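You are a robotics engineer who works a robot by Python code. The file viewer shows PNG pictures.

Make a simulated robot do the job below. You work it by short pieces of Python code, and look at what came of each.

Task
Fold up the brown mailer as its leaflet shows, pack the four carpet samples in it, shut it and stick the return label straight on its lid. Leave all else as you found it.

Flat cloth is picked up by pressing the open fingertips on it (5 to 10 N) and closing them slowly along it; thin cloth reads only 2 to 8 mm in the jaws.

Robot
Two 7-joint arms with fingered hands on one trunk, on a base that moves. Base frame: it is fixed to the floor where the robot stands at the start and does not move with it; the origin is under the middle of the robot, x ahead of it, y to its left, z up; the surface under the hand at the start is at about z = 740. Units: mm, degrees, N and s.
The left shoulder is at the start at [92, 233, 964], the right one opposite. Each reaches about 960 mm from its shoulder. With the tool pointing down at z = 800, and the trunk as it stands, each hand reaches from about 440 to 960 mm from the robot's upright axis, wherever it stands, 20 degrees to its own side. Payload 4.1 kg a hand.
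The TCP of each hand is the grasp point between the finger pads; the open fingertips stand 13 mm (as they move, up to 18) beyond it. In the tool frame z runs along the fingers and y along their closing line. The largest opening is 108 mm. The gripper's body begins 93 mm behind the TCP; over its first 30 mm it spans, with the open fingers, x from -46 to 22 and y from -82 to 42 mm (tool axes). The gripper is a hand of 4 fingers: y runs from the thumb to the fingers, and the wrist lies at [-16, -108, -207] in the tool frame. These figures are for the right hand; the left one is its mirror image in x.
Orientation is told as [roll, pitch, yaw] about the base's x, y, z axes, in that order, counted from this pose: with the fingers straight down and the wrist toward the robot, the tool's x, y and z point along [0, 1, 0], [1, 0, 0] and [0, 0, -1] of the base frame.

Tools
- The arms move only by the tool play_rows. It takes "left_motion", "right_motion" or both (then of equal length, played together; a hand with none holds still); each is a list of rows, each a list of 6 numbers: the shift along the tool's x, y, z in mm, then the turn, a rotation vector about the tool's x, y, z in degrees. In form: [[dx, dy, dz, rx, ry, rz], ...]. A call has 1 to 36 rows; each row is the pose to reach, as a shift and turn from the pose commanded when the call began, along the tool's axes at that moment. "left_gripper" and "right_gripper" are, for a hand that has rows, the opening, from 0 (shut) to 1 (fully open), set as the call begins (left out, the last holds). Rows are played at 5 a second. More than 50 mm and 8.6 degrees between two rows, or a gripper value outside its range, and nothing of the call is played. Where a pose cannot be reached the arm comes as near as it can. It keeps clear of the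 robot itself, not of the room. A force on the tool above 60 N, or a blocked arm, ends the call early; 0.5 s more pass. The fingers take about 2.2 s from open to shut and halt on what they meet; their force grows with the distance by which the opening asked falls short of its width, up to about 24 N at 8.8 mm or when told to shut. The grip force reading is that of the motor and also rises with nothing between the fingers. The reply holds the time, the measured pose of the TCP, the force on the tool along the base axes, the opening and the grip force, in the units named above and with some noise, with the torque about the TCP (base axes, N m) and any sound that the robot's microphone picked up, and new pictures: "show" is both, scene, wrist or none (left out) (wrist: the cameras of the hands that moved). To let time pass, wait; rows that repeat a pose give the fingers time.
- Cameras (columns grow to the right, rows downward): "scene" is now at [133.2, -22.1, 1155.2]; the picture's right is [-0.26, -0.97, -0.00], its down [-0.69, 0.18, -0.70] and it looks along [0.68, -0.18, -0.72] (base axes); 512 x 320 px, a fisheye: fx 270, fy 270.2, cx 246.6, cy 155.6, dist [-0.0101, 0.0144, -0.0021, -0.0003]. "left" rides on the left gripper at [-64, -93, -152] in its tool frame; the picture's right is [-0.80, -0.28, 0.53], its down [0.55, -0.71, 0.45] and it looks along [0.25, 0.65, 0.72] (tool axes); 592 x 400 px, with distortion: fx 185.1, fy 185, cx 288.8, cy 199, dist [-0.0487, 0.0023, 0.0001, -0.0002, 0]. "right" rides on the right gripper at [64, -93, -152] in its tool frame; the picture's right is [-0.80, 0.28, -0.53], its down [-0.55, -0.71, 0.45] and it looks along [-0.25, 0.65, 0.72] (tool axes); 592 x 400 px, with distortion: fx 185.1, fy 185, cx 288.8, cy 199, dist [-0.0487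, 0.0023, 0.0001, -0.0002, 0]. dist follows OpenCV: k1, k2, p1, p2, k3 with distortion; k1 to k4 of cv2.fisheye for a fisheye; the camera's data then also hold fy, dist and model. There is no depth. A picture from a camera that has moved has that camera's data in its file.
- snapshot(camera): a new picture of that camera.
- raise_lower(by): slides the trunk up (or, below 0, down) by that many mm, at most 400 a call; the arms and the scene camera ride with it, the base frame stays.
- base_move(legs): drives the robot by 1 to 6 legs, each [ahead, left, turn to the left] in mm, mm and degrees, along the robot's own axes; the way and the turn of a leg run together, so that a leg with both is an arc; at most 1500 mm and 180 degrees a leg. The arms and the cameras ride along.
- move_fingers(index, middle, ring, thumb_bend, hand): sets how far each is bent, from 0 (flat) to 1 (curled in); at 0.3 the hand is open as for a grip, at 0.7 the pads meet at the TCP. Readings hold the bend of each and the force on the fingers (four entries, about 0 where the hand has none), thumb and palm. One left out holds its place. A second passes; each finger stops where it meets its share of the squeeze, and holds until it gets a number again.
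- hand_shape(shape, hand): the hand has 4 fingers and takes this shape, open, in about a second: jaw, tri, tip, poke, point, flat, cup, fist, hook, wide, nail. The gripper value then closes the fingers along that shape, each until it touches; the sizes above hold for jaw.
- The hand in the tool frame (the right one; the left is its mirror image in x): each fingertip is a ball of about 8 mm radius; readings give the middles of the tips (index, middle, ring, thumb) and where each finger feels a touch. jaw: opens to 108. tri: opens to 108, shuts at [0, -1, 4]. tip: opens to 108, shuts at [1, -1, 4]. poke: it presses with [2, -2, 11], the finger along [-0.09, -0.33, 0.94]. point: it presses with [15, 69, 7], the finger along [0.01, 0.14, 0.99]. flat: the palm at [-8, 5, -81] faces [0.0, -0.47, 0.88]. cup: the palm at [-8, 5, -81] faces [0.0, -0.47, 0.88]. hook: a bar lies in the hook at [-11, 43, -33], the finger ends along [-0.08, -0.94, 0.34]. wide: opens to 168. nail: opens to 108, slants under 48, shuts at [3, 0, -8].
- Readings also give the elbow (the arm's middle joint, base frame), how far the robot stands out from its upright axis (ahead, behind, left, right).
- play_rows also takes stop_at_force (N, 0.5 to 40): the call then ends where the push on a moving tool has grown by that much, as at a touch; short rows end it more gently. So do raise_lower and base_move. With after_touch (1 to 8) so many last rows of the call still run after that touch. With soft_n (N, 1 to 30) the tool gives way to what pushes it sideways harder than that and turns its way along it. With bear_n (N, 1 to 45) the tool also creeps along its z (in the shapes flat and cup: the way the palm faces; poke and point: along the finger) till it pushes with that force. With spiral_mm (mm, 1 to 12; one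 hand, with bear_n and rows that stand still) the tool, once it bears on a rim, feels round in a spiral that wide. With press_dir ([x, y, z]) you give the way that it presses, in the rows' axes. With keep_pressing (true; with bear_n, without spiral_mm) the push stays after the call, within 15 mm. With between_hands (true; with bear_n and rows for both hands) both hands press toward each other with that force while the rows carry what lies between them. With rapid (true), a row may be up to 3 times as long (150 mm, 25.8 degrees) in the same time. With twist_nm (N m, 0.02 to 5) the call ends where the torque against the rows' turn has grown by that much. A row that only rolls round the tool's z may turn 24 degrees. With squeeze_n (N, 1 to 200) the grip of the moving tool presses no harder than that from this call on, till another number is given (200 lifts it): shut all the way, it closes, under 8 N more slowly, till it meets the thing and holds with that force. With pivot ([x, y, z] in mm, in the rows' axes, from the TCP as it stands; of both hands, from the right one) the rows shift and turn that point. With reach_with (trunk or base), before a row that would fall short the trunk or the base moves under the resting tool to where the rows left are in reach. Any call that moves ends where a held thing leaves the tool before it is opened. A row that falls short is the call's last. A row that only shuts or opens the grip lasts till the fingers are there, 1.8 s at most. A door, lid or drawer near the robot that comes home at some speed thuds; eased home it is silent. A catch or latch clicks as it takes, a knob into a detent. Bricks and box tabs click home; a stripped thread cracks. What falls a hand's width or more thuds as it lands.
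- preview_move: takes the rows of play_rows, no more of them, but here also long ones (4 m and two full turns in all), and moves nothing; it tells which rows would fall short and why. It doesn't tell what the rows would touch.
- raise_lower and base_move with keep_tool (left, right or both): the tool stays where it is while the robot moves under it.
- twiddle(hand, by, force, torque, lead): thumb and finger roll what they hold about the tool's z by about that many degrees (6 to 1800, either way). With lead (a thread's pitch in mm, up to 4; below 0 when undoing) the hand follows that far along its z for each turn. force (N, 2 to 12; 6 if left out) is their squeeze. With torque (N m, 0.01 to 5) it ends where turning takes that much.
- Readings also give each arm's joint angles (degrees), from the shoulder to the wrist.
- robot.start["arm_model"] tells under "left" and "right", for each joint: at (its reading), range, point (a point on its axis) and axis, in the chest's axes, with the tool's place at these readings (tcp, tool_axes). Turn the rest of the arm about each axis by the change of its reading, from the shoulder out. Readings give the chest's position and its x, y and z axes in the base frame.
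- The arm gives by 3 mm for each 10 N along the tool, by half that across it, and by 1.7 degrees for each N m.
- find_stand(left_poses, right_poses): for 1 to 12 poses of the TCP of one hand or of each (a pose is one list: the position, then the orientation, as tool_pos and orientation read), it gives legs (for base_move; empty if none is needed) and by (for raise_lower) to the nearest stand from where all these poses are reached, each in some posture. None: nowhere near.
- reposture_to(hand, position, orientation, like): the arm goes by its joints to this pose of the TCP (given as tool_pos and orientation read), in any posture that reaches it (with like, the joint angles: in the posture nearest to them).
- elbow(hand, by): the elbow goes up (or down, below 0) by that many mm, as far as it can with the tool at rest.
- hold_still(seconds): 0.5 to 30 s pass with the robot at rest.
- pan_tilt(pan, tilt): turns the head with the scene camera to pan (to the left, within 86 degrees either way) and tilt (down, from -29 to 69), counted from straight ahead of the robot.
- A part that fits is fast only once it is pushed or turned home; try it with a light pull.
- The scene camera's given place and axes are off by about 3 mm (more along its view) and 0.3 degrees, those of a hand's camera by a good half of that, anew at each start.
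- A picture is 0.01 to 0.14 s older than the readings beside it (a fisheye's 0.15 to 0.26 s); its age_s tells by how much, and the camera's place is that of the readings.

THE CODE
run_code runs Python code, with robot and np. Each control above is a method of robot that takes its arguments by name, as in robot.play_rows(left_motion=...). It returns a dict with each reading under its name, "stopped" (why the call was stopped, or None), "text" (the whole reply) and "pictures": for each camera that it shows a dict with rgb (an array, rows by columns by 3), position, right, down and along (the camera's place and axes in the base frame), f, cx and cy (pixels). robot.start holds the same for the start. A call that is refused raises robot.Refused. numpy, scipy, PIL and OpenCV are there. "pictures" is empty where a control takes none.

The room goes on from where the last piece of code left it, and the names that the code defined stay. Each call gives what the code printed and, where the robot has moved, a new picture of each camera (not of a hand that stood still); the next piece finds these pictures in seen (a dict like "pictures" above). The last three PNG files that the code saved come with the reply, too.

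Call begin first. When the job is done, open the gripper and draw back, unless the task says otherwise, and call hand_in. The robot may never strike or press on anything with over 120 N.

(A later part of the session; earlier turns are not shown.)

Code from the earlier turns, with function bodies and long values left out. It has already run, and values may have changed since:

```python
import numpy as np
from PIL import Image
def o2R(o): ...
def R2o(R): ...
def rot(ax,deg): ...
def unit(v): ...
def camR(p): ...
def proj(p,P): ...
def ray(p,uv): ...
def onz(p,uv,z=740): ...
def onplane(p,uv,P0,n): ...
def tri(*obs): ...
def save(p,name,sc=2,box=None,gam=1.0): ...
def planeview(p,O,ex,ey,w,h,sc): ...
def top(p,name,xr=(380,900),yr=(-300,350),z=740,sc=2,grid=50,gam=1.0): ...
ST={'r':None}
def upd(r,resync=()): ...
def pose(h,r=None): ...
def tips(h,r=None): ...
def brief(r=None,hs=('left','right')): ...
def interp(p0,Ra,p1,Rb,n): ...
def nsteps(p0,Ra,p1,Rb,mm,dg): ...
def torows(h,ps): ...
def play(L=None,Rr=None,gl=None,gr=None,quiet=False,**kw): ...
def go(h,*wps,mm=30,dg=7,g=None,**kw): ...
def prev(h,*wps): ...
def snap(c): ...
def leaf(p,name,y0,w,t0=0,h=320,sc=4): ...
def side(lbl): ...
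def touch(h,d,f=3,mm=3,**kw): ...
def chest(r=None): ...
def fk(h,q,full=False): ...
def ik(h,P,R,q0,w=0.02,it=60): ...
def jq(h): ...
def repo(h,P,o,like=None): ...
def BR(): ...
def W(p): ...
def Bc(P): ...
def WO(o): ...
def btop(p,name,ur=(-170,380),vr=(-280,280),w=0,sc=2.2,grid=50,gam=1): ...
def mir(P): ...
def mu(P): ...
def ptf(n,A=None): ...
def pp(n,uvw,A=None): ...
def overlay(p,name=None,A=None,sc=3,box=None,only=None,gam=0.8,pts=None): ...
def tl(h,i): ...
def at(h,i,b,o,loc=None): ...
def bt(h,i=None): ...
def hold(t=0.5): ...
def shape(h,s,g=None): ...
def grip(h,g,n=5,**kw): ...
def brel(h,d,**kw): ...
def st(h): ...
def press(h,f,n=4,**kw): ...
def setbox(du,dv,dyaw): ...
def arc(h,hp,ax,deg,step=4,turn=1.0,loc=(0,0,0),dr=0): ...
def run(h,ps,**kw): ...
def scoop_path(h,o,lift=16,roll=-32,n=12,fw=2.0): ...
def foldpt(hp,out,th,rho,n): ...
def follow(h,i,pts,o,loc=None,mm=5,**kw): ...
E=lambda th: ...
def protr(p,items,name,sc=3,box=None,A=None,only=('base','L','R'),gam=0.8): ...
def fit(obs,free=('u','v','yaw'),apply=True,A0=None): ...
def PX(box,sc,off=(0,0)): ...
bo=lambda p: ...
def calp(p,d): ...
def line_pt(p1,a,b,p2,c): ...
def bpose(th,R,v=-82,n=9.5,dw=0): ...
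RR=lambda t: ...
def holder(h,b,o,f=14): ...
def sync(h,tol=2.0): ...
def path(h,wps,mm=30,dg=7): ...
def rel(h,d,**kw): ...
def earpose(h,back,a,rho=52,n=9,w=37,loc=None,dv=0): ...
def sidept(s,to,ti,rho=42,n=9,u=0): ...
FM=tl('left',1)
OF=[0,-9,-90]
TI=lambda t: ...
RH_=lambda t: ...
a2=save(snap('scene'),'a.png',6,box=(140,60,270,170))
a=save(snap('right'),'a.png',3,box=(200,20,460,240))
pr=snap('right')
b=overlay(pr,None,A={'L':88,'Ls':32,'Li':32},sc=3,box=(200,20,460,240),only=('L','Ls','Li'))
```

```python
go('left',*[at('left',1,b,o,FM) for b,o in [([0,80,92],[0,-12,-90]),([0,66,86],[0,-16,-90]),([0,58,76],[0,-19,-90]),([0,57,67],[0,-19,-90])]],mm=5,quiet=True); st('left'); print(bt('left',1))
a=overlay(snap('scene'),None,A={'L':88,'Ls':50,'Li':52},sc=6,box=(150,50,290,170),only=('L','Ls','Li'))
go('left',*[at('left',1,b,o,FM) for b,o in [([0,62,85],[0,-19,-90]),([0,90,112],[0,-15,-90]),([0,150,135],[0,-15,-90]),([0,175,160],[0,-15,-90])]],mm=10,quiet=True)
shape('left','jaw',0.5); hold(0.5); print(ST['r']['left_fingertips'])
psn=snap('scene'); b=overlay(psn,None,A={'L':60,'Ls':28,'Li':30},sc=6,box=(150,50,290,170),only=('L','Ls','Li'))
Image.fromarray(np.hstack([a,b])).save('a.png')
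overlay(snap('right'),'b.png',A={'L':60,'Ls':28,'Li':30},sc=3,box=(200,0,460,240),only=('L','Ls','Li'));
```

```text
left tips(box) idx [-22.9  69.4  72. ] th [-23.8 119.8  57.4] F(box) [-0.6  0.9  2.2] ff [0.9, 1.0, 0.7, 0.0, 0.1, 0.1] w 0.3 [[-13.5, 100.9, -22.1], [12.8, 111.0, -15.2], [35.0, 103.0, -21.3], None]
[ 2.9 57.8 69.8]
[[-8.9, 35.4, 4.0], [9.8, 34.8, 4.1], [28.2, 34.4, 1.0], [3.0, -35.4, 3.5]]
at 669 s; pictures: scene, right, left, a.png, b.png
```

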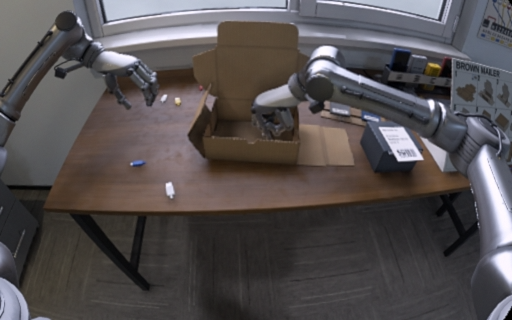

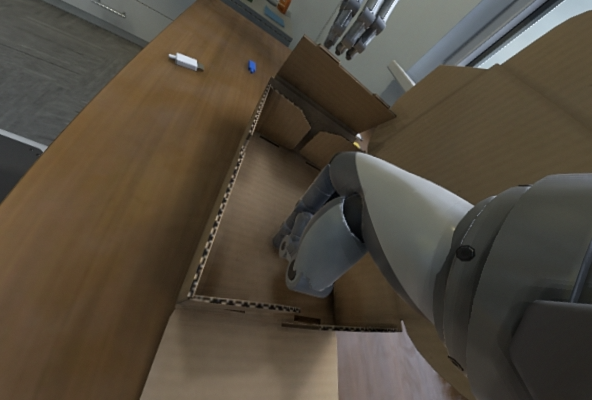

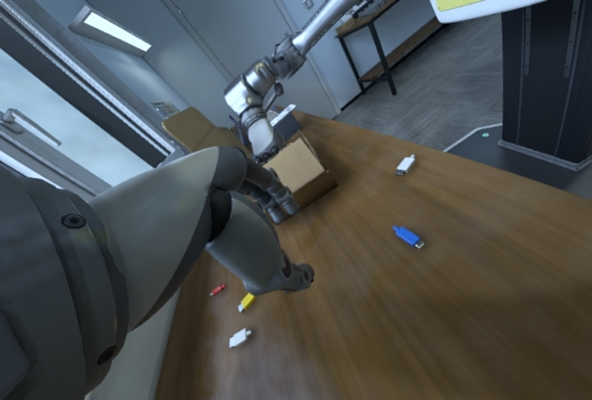

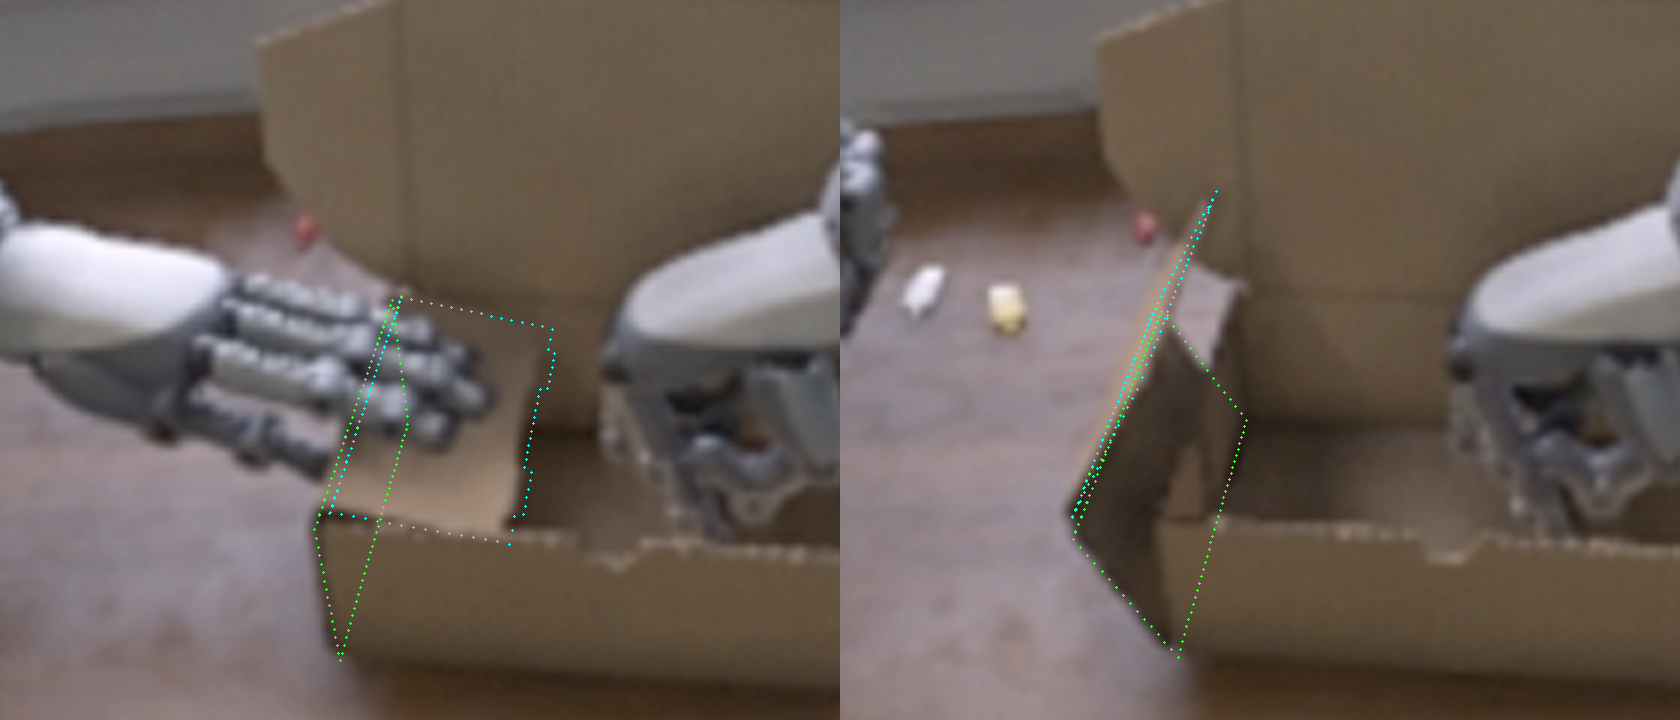

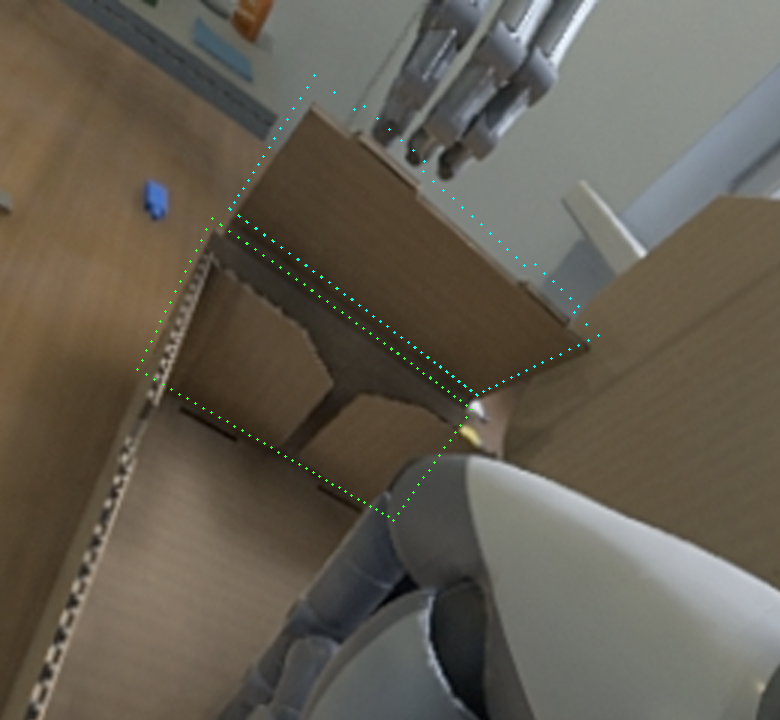

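```python
def jawpose(s,F,T,u=-8,dv=0):
    F=np.array(F,float);T=np.array(T,float); d=T-F
    pit=np.degrees(np.arctan2(d[1],d[0])); m=(F+T)/2
    R=WO([0,pit,-s*90]); P=W([u,s*(m[0]+dv),m[1]])-R@np.array([0,0,3.7])
    return (P,R),(np.linalg.norm(d)-16)/108
def roll1(h,dv,u=-8):
    s=1 if h=='left' else -1
    Fs=[(160,140),(155,94),(120,92),(96,91),(80,92),(66,86),(56,78),(52,73)]
    go(h,*[jawpose(s,F,(F[0]+66,F[1]-23),u,dv)[0] for F in Fs],mm=8,quiet=True); st(h)
def roll2(h,dv,steps,u=-8):
    s=1 if h=='left' else -1
    for F,T in steps:
        w,g=jawpose(s,F,T,u,dv); go(h,w,mm=5,g=float(g),quiet=True); st(h)
roll1('left',1.5)
a=save(snap('scene'),'a.png',6,box=(150,60,290,170))
roll2('left',1.5,[((54.6,61),(117.5,49)),((60,46),(117.5,42))])
b=save(snap('scene'),'a.png',6,box=(150,60,290,170))
Image.fromarray(np.hstack([a,b])).save('a.png')
save(snap('right'),'b.png',3,box=(200,0,460,240));
```

```text
left tips(box) idx [-14.3  53.6  73.5] th [ -2.4 121.8  50.6] F(box) [0.3 1.1 2. ] ff [0.1, 1.5, 0.1, 0.0, 1.5, 0.1] w 55.7 [None, [11.1, 34.3, 12.7], None, [4.1, -29.3, 5.5]]
left tips(box) idx [-13.1  58.4  60.9] th [ -3.1 120.6  49.6] F(box) [1.8 4.3 2.4] ff [1.5, 0.0, 0.0, 0.1, 3.1, 0.0] w 50.6 [[-10.6, 30.3, 11.1], None, None, [3.0, -26.4, 4.2]]
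left tips(box) idx [-12.8  65.2  46.8] th [ -3.7 120.5  44.5] F(box) [0.8 2.9 4.3] ff [1.5, 0.3, 0.0, 0.0, 5.6, 0.0] w 43.2 [[-8.7, 22.7, 8.4], [4.0, 26.8, 11.8], None, [2.3, -22.9, 2.8]]
at 679 s; pictures: scene, left, a.png, b.png
```

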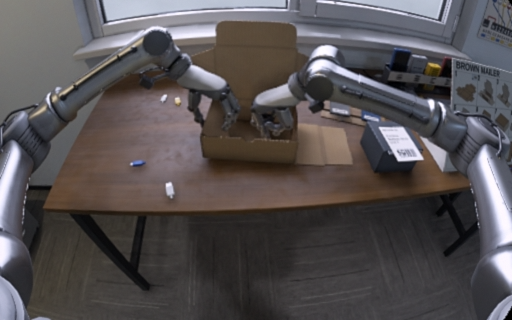

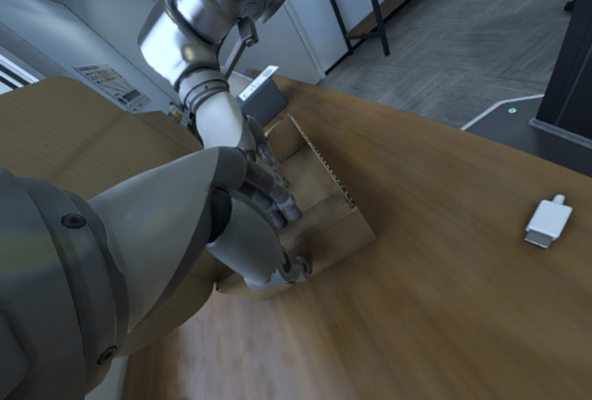

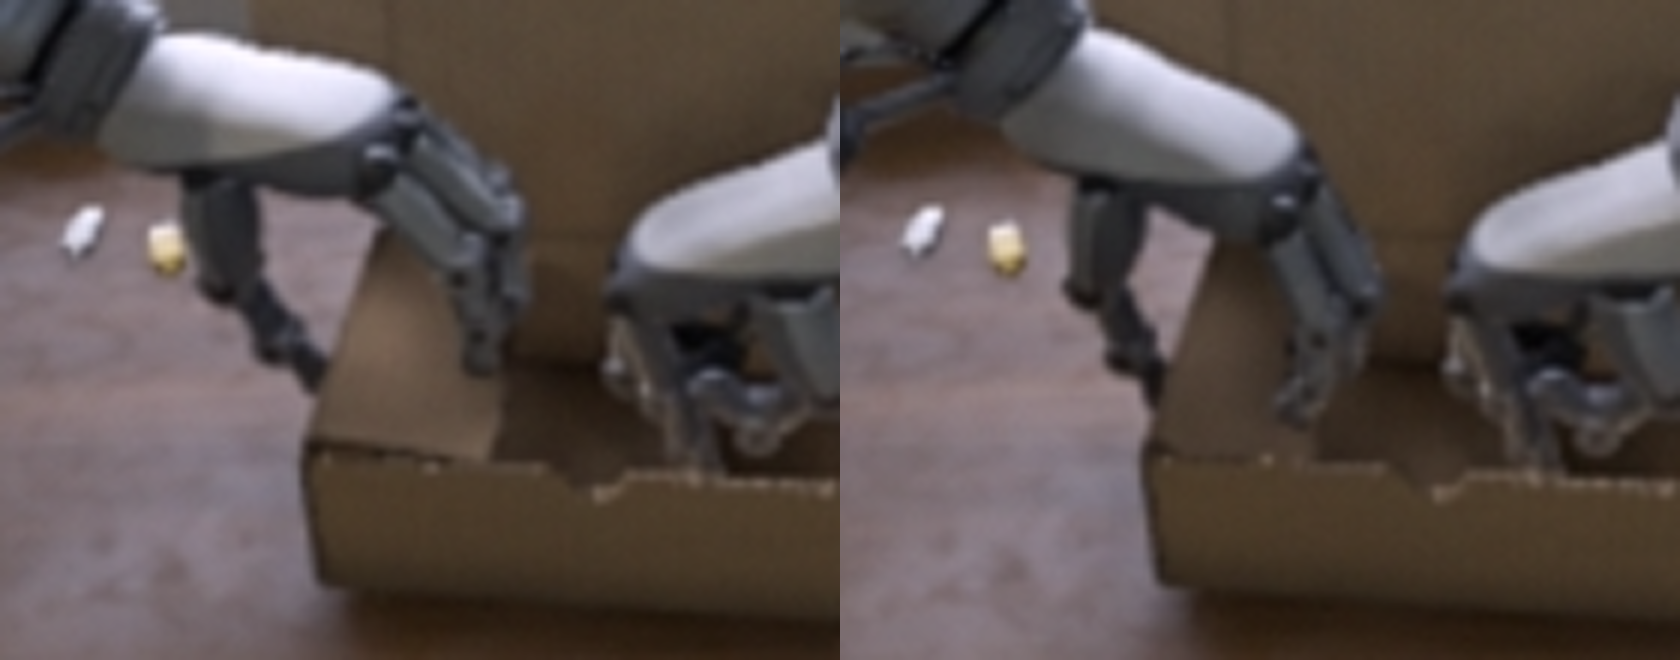

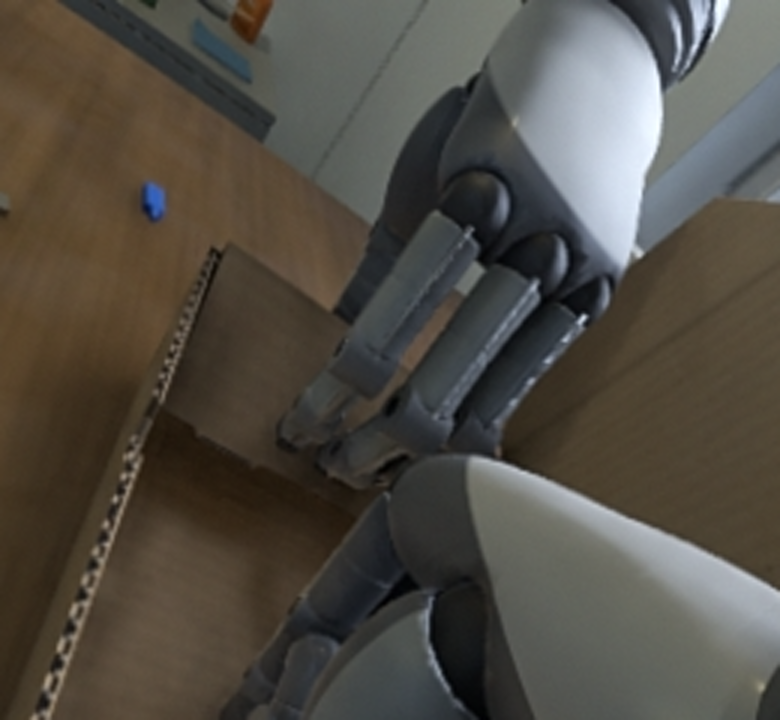

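```python
roll2('left',3.5,[((70,33.5),(117.5,32)),((80,27),(117.5,26))])
a=save(snap('right'),'a.png',3,box=(200,20,460,240))
roll2('left',3.5,[((87,23),(117.5,22)),((91,21),(117.5,21))])
print(ST['r']['text'].split('head pan')[1])
b=save(snap('right'),'a.png',3,box=(200,20,460,240))
Image.fromarray(np.hstack([a,b])).save('a.png')
```

```text
left tips(box) idx [-13.8  83.8  37.4] th [ -5.7 121.1  38.1] F(box) [1.2 9.2 8.9] ff [2.3, 0.0, 0.0, 0.1, 12.0, 0.0] w 31.5 [[-7.8, 12.4, 4.9], None, None, [1.7, -13.7, 2.3]]
left tips(box) idx [-13.7  93.3  32.2] th [ -5.8 121.6  32.7] F(box) [2.7 9.6 8.9] ff [4.8, 1.1, 0.6, 0.0, 16.6, 0.0] w 23.7 [[-8.3, 8.9, 3.9], [9.9, 8.7, 3.0], [27.1, 8.1, 1.4], [-0.1, -9.5, 1.7]]
left tips(box) idx [-13.3  93.6  29.9] th [ -5.6 118.8  31.3] F(box) [-0.5  6.6 14.4] ff [7.6, 3.4, 2.0, 0.1, 19.8, 0.0] w 21.8 [[-8.3, 8.9, 3.3], [10.2, 8.2, 2.7], [26.7, 7.6, 0.5], [-1.4, -6.8, 0.0]]
left tips(box) idx [-13.   96.6  27. ] th [ -5.2 121.7  29. ] F(box) [-1.3  5.  13.4] ff [8.3, 3.2, 2.0, 0.1, 18.0, 0.1] w 21.1 [[-9.0, 8.6, 2.7], [10.0, 6.5, 1.6], [27.3, 6.5, 0.3], [-1.1, -6.4, 0.1]]
, tilt: [3.0, 45.0]
stops so far: 4
at 683 s; pictures: scene, left, a.png
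```

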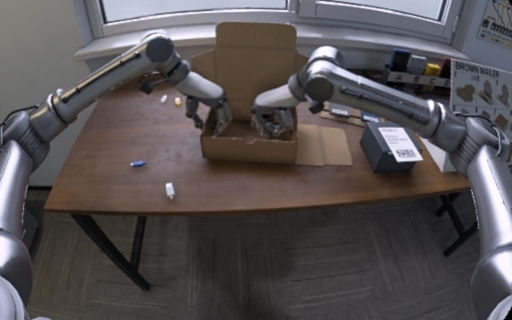

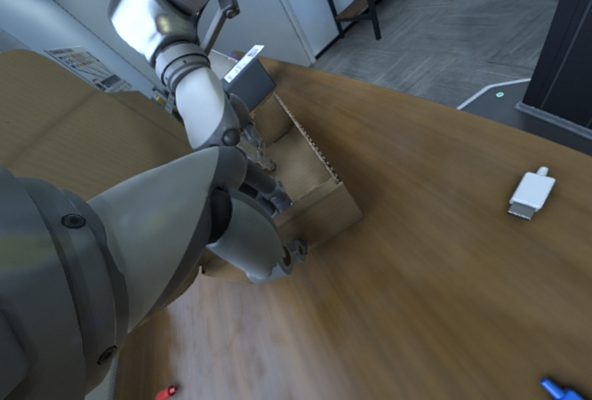

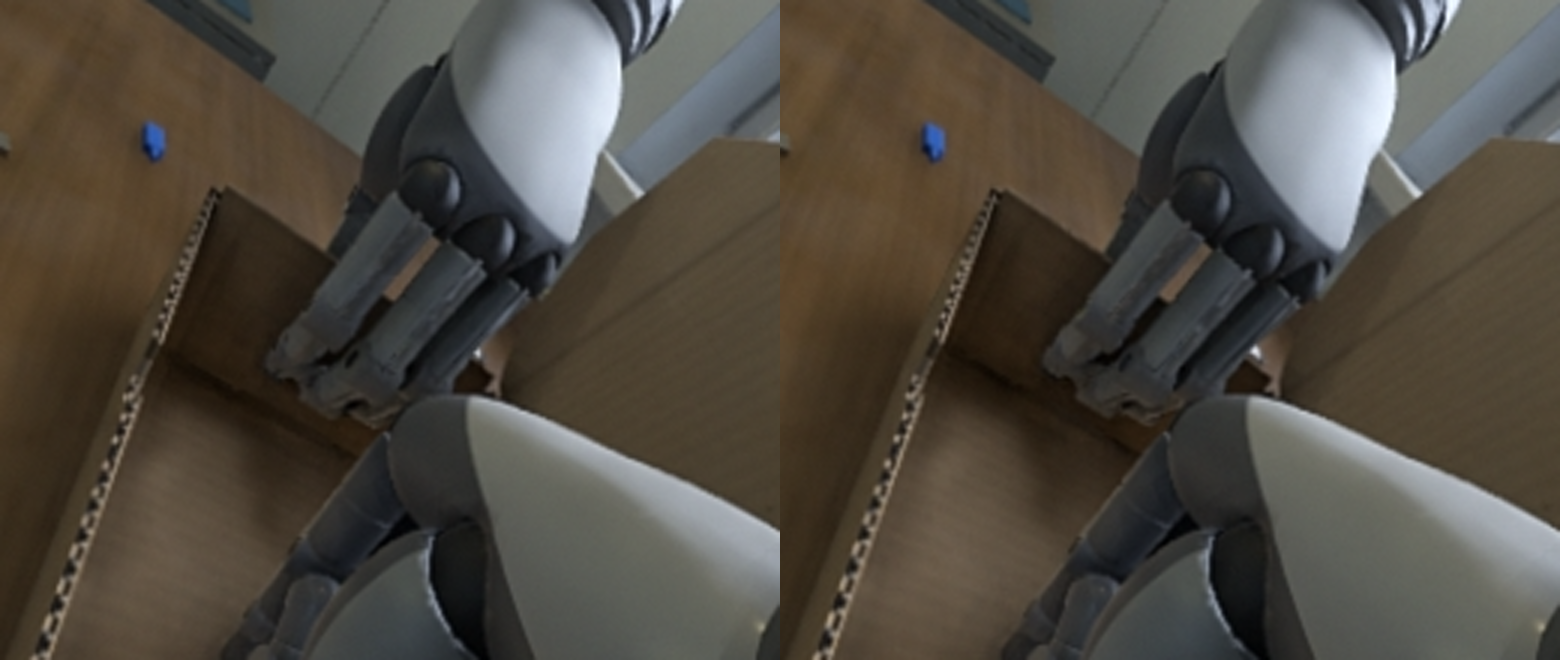

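```python
_upd=upd
def upd(r,resync=()):
    for l in r.get('text','').split('\n'):
        if any(w in l.lower() for w in('sound','click','thud','heard','crack','microphone')): print('   SOUND>',l)
    return _upd(r,resync)
brel('left',[0,1,3],mm=2,quiet=True); st('left')
r=grip('left',0.0,n=6,squeeze_n=200); st('left'); print(r['left_fingertips'],r['left_finger_force'])
a=save(snap('right'),'a.png',4,box=(220,60,400,200))
r=grip('left',0.3,n=6); st('left')
b=save(snap('right'),'a.png',4,box=(220,60,400,200))
Image.fromarray(np.hstack([a,b])).save('a.png')
```

```text
left tips(box) idx [-13.   96.5  28.5] th [ -6.5 119.9  31. ] F(box) [3.1 2.3 7.4] ff [8.6, 4.1, 2.7, 0.0, 16.9, 0.0] w 19.4 [[-8.5, 6.1, 3.1], [10.1, 6.4, 1.5], [28.3, 6.7, 0.4], [-1.8, -6.3, -0.6]]
left tips(box) idx [-14.   96.4  27.5] th [ -6.8 120.2  29.4] F(box) [3.  2.4 7.5] ff [8.8, 4.9, 2.7, 0.1, 18.8, 0.0] w 17.6 [[-8.6, 7.8, 3.5], [9.3, 6.6, 2.2], [26.9, 7.6, -1.5], [-0.4, -5.5, 0.7]]
[[-8.8, 13.2, 2.5], [9.2, 12.9, 2.3], [27.4, 12.8, -1.2], [-1.5, -10.5, 0.6]] 24.1
left tips(box) idx [-16.1  83.8  23.3] th [ -5.1 131.4  24.1] F(box) [ 0.7 -2.1  0.8] ff [0.5, 0.9, 0.0, 0.0, 0.0, 0.0] w 33.4 [[-9.2, 16.9, 5.7], [10.2, 17.7, 6.3], None, None]
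at 688 s; pictures: scene, left, a.png
```

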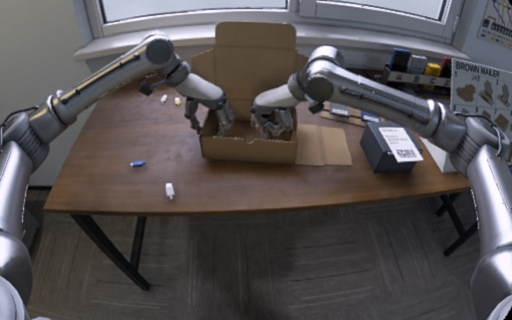

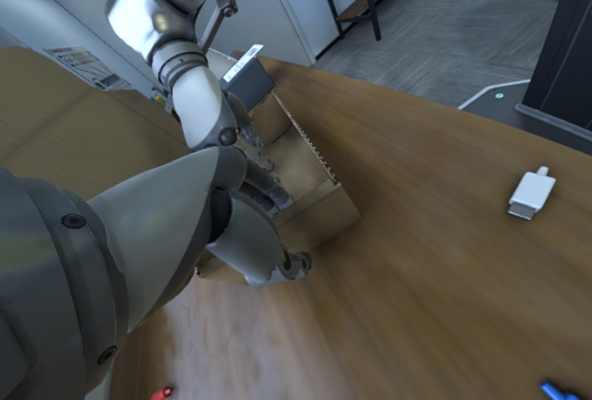

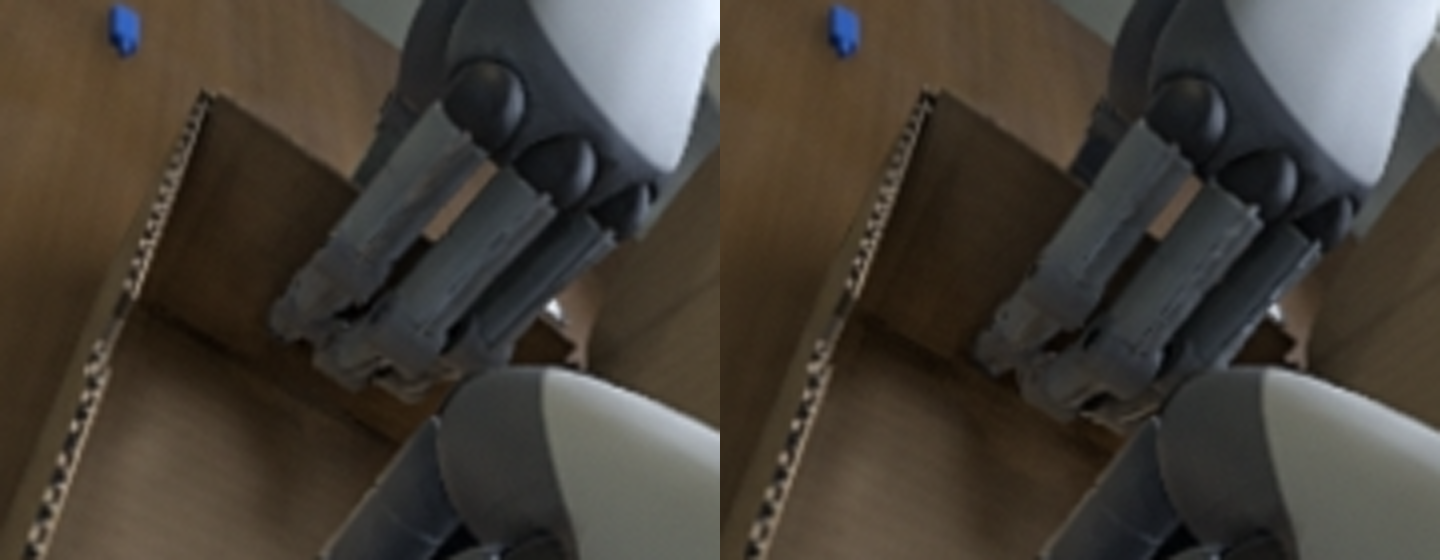

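```python
w,g=jawpose(1,(91,13.5),(117.5,13.5),-8,4.0)
go('left',w,mm=4,quiet=True); st('left')
r=grip('left',0.0,n=8); st('left'); print(r['left_fingertips'],r['left_finger_force'])
save(snap('right'),'a.png',4,box=(220,60,400,200));
```

```text
left tips(box) idx [-14.6  84.   11.3] th [ -3.4 131.6  12.1] F(box) [0.3 0.  0.6] ff [0.2, 0.6, 0.0, 0.0, 0.0, 0.1] w 33.6 [[-8.3, 16.5, 5.7], [10.4, 16.7, 6.2], None, None]
left tips(box) idx [-14.9  95.7  13.8] th [ -7.4 118.7  14. ] F(box) [ 1.2  9.8 -0.4] ff [4.9, 2.2, 1.1, 0.0, 19.0, 0.0] w 19.5 [[-8.5, 11.2, 2.5], [9.5, 10.8, 2.9], [26.4, 9.7, -0.5], [-1.1, -2.8, 1.4]]
[[-8.4, 15.7, 1.6], [9.3, 17.2, 1.7], [27.1, 16.5, -1.1], [-0.8, -7.3, 1.5]] 24.2
at 692 s; pictures: scene, left, a.png
```

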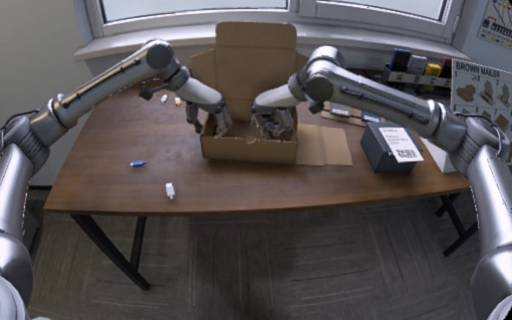

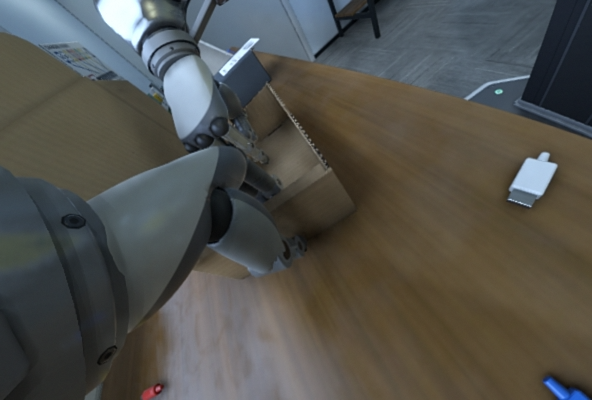

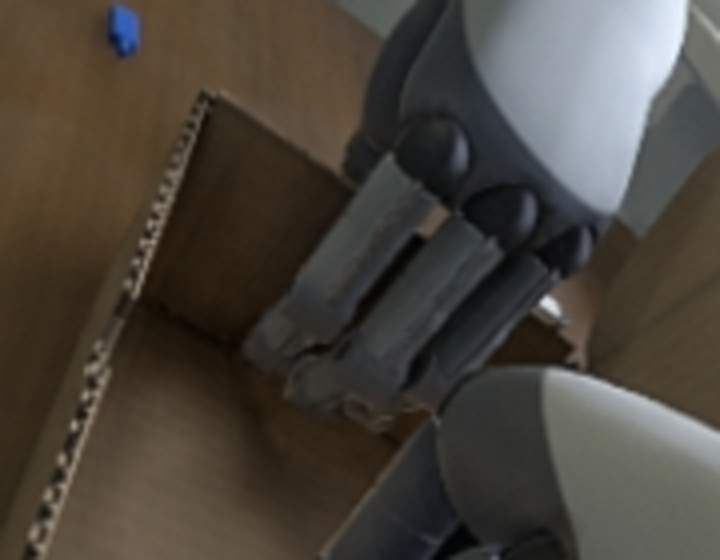

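```python
for k in range(4):
    r=brel('left',[0,1.5,0.3],mm=1.5,quiet=True); st('left'); print('    ',r['left_fingertips'][0],r['left_fingertips'][3])
st('right')
save(snap('right'),'a.png',4,box=(220,60,400,200),gam=0.6);
```

```text
left tips(box) idx [-14.9  95.7  14.2] th [ -7.4 118.7  14.4] F(box) [0.6 9.4 0.5] ff [4.7, 2.0, 1.4, 0.1, 17.6, 0.0] w 19.0 [[-7.5, 10.5, 3.3], [9.4, 10.1, 2.6], [27.0, 10.1, -0.4], [-1.4, -3.2, 1.1]]
     [-8.4, 15.7, 1.6] [-0.8, -7.3, 1.5]
left tips(box) idx [-14.8  98.5  12.2] th [ -7.3 122.2  13.9] F(box) [2.  7.7 0.6] ff [5.8, 2.5, 2.1, 0.1, 18.2, 0.1] w 17.6 [[-7.7, 11.3, 3.6], [9.9, 9.7, 3.3], [28.1, 9.8, -0.3], [-0.5, -1.5, 0.7]]
     [-8.4, 16.5, 2.6] [-0.8, -7.2, 1.0]
left tips(box) idx [-13.5 100.2  12.5] th [ -7.8 120.9  15. ] F(box) [ 3.6  3.9 -0.6] ff [6.8, 4.1, 2.3, 0.1, 17.0, 0.0] w 15.0 [[-7.8, 10.0, 3.6], [9.8, 9.6, 2.4], [28.1, 10.0, -1.4], [-2.2, -1.0, 1.4]]
     [-7.6, 14.9, 3.6] [-1.9, -5.8, 1.1]
left tips(box) idx [-13.3 100.6  12.6] th [ -7.6 121.3  15.1] F(box) [4.  3.1 0. ] ff [7.4, 4.6, 2.4, 0.1, 18.5, 0.0] w 14.0 [[-8.2, 10.2, 2.8], [10.2, 10.7, 3.1], [27.8, 9.7, -1.1], [-1.9, 0.2, 2.4]]
     [-7.6, 14.9, 3.6] [-1.9, -5.8, 1.1]
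right tips(box) idx [  0.5 -33.    9.1] th [ -3.  -34.4  56.5] F(box) [-2.9 -9.7 27.3] ff [27.2, 0.0, 0.0, 0.1, 0.0, 0.1] w 0.1 [[6.6, 0.8, 11.4], None, None, None]
at 696 s; pictures: scene, left, a.png
```

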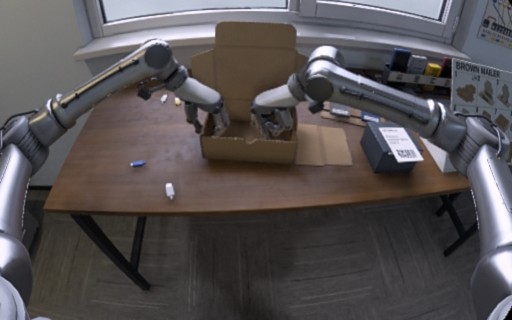

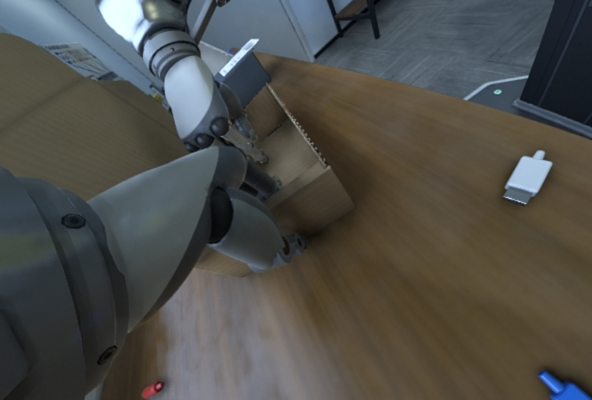

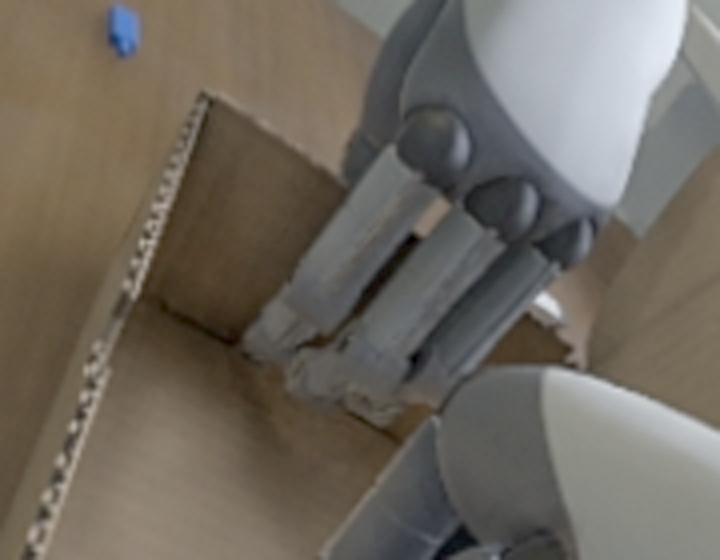

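```python
for k in range(4):
    r=brel('left',[-0.4,1.5,0],mm=1.5,quiet=True); st('left'); print('    ',r['left_fingertips'][0],r['left_fingertips'][3], r['text'].split('stops so far')[1])
st('right')
save(snap('right'),'a.png',4,box=(220,60,400,200),gam=0.6);
```

```text
left tips(box) idx [-14.2 101.4  12.6] th [ -8.4 121.3  15.4] F(box) [ 0.9 -0.8 -3.8] ff [7.9, 5.5, 2.3, 0.0, 16.2, 0.0] w 12.7 [[-8.1, 10.1, 3.1], [8.9, 10.4, 3.0], [28.5, 9.6, -0.9], [-2.2, 1.1, 1.2]]
     [-7.6, 14.9, 3.6] [-1.8, -5.0, 0.8] : 4
left tips(box) idx [-13.7 102.7  11.2] th [ -7.9 122.6  14. ] F(box) [ 1.2 -0.  -2.7] ff [7.4, 6.0, 2.0, 0.0, 15.9, 0.0] w 12.6 [[-7.8, 9.4, 3.5], [10.6, 10.1, 3.4], [28.3, 9.8, -0.9], [-2.3, 0.3, 1.5]]
     [-7.6, 14.9, 3.6] [-1.8, -5.0, 0.8] : 4
left tips(box) idx [-13.6 102.9  11.4] th [ -7.8 122.8  14.2] F(box) [ 1.4  1.5 -2.4] ff [6.9, 5.7, 1.7, 0.1, 16.1, 0.1] w 12.4 [[-8.2, 9.6, 3.2], [9.2, 10.0, 3.4], [27.8, 9.8, -1.4], [-2.5, 0.1, 1.0]]
     [-7.6, 14.9, 3.6] [-1.8, -5.0, 0.8] : 4
left tips(box) idx [-15.8 105.8  13.1] th [-10.  125.7  15.9] F(box) [ 2.5  1.7 -4.1] ff [7.1, 5.6, 1.4, 0.0, 15.7, 0.0] w 12.4 [[-9.1, 10.1, 3.2], [8.8, 10.3, 3.3], [26.1, 8.8, -1.3], [-2.6, 0.1, 0.9]]
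     [-7.6, 14.9, 3.6] [-1.8, -5.0, 0.8] : 4
right tips(box) idx [  1.1 -30.4   7.6] th [ -4.4 -34.2  55.7] F(box) [-5.2 -7.4 27.3] ff [27.0, 0.0, 0.0, 0.0, 0.1, 0.0] w 0.1 [[5.5, 4.8, 11.6], None, None, None]
at 700 s; pictures: scene, left, a.png
```

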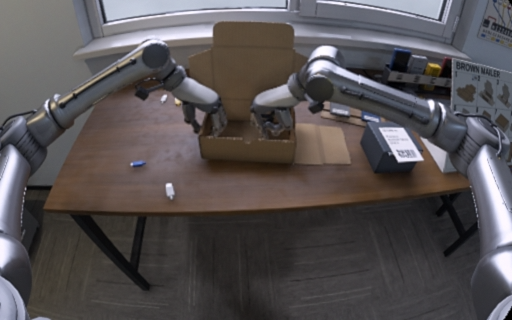

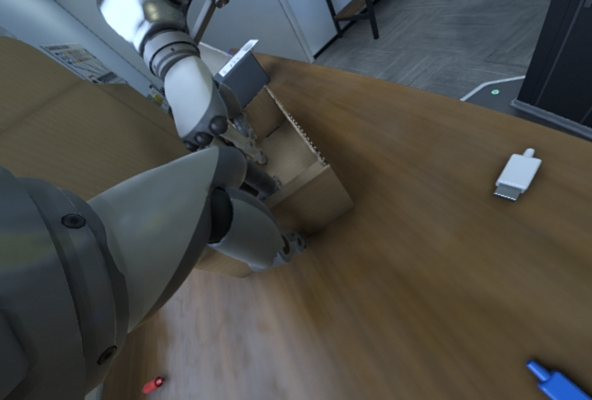

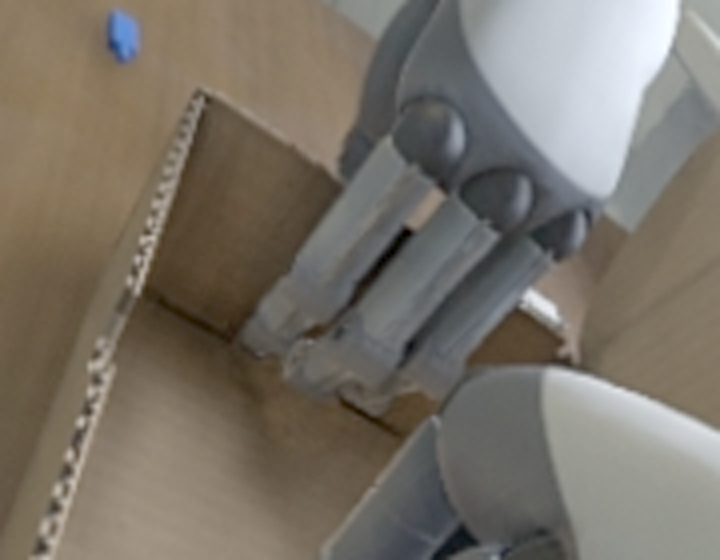

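```python
brel('left',[0,-2,0],mm=2,quiet=True)
r=grip('left',0.35,n=6); st('left'); print(r['text'].split('stops so far')[1])
hold(1); st('left')
save(snap('right'),'a.png',4,box=(220,60,400,200),gam=0.6);
```

```text
left tips(box) idx [-16.   92.5   9.9] th [ -5.7 147.1  10.9] F(box) [-0.6 -0.5  0.4] ff [0.8, 0.0, 0.1, 0.1, 0.0, 0.0] w 39.0 [[-9.2, 20.8, 6.6], None, None, None]
: 4
left tips(box) idx [-16.8  92.3   9. ] th [ -5.7 147.1  10.7] F(box) [ 0.6 -0.7  0.4] ff [0.2, 0.6, 0.1, 0.0, 0.0, 0.1] w 39.7 [None, [9.9, 20.4, 6.2], None, None]
at 706 s; pictures: scene, left, a.png
```

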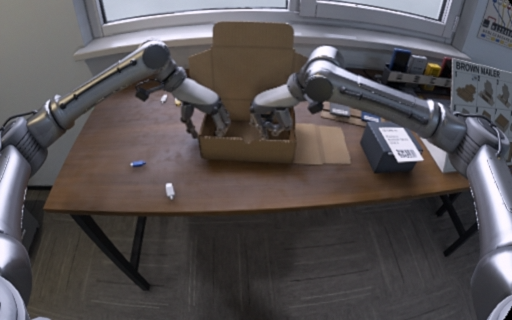

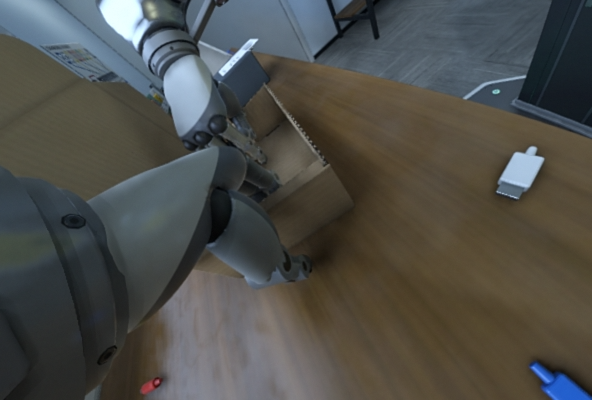

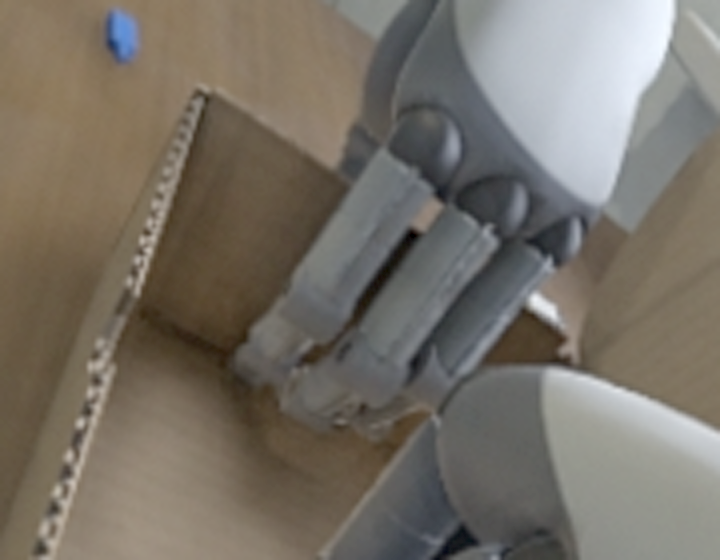

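```python
import inspect
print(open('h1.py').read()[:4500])
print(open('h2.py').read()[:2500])
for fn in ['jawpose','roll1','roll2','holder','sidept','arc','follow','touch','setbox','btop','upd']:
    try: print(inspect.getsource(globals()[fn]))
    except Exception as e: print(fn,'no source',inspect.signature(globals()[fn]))
pl=snap('left');ps_=snap('scene');pr=snap('right')
save(pl,'a.png',2);save(ps_,'b.png',2);save(pr,'c.png',2)
print(ST['r']['text'])
```

```text
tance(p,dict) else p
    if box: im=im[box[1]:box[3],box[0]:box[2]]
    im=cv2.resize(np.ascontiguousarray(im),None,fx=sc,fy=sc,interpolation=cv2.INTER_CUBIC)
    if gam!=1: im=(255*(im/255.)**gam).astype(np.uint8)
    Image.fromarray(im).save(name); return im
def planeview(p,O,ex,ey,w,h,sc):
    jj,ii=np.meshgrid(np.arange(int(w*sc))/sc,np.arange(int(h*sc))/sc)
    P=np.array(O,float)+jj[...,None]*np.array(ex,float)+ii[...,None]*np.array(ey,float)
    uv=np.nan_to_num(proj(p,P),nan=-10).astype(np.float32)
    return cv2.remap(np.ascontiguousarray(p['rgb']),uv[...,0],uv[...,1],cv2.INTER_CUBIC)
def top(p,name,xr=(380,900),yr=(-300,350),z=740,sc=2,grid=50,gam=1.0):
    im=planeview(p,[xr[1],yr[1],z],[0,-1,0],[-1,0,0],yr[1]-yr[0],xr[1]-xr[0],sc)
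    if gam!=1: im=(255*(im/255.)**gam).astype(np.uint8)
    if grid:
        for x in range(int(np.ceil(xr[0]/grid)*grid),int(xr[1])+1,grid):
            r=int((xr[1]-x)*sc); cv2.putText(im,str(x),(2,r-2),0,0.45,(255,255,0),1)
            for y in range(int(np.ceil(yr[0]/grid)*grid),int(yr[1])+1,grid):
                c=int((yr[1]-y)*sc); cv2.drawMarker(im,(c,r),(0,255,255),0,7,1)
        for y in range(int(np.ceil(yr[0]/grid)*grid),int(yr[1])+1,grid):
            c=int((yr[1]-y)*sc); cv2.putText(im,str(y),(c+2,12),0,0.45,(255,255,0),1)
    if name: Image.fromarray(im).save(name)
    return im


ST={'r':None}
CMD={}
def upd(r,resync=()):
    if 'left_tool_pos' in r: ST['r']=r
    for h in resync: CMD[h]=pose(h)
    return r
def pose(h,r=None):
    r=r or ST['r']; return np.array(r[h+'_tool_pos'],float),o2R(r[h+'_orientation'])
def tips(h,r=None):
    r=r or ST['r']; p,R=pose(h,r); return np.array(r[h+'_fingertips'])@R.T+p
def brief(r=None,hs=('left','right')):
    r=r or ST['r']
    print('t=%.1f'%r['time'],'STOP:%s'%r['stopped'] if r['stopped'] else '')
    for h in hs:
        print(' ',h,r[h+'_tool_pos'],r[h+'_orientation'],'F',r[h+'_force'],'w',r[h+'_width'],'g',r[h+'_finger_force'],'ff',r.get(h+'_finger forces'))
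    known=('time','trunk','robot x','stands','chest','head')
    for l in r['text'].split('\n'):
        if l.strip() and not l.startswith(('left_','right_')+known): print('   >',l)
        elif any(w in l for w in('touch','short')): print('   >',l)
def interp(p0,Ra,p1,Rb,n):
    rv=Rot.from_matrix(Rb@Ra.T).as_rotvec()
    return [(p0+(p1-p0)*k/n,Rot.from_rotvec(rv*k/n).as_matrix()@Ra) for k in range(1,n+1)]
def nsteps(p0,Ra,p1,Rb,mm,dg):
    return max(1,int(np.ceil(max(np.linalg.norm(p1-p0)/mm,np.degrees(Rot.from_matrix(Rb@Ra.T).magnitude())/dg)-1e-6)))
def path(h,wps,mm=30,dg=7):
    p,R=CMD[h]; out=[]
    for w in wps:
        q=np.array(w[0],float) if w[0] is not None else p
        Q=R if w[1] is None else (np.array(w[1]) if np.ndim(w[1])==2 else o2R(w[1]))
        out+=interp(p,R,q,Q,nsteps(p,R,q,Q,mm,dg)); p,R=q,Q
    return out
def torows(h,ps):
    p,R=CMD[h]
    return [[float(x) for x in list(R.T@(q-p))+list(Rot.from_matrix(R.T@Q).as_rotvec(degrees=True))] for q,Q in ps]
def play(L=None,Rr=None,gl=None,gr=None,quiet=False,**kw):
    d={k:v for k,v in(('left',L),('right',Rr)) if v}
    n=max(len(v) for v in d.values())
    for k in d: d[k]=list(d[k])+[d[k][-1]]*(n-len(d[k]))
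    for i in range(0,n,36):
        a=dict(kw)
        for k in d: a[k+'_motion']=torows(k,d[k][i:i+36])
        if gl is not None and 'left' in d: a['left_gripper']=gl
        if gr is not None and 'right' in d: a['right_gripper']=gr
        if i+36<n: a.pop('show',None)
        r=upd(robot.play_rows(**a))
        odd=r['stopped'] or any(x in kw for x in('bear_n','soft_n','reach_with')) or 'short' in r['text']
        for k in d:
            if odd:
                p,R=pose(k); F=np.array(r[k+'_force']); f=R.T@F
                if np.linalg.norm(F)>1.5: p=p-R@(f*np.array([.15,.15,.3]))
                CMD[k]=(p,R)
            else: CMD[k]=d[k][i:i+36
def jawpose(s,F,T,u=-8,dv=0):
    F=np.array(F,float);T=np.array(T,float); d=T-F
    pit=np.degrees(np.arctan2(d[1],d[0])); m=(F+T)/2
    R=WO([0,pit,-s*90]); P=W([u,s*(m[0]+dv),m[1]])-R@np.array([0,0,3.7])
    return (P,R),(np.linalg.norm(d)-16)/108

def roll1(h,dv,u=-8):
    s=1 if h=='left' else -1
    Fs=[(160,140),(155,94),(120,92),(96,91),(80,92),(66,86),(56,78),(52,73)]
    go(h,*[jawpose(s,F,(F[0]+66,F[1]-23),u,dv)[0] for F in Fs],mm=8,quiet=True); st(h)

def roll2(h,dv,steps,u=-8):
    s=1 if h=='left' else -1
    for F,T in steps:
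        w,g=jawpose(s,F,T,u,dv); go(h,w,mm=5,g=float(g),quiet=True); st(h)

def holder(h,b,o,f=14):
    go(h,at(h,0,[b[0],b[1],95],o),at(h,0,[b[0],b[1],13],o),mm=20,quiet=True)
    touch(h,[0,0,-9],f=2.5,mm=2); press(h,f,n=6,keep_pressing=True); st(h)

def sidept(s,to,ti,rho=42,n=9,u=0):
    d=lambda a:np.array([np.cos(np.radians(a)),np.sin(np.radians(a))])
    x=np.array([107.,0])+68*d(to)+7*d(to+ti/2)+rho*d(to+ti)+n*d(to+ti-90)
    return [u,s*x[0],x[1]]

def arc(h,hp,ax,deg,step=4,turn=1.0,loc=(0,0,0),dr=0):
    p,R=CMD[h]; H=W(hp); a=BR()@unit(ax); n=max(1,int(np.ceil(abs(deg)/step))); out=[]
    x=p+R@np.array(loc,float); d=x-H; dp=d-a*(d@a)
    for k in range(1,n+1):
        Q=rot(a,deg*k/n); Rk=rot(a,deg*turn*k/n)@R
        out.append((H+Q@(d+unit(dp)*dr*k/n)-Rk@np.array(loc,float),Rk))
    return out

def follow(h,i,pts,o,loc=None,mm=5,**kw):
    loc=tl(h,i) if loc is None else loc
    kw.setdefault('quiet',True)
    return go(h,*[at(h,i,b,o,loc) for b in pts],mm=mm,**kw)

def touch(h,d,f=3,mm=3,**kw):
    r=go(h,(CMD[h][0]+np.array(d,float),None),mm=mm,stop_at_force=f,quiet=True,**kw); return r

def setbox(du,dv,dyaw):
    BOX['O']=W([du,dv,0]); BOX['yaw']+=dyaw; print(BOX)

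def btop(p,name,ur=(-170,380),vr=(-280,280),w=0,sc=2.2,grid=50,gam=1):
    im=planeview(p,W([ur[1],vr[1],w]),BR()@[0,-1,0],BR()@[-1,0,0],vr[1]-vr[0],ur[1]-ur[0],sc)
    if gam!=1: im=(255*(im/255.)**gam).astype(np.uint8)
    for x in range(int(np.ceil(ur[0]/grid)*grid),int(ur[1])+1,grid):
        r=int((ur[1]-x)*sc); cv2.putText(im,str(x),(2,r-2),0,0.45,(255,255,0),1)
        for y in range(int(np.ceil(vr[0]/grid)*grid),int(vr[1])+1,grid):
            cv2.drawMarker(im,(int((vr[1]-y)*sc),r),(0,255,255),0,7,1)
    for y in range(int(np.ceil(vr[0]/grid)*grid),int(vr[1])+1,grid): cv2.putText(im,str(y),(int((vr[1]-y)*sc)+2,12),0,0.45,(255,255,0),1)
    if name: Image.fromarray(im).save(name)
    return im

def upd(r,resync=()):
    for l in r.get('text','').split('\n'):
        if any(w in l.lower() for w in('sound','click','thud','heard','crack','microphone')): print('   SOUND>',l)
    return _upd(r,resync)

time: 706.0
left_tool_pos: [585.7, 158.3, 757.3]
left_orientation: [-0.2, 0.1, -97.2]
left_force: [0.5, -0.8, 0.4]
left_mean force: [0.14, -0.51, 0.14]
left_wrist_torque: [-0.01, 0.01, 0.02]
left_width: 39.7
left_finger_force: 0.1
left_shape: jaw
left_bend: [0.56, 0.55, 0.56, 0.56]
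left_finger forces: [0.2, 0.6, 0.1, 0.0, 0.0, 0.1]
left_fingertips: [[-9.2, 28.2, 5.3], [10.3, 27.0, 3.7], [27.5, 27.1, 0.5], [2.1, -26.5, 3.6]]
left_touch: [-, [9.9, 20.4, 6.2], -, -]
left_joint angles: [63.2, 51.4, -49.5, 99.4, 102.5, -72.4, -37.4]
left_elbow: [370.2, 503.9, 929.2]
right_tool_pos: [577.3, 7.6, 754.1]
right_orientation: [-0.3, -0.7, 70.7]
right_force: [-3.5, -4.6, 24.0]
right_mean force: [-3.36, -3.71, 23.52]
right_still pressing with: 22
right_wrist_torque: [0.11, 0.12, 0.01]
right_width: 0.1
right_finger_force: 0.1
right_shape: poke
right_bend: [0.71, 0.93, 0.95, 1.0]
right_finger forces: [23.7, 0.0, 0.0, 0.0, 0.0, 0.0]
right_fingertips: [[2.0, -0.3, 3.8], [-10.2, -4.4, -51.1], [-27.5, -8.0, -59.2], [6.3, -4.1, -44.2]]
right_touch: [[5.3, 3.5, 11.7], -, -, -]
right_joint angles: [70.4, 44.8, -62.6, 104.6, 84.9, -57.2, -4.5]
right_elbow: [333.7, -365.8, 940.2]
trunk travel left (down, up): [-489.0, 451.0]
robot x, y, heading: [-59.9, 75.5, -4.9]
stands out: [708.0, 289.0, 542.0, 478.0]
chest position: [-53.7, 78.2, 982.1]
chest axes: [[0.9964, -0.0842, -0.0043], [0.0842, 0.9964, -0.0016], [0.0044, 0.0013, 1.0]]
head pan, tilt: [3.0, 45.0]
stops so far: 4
at 706 s; pictures: a.png, b.png, c.png
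```

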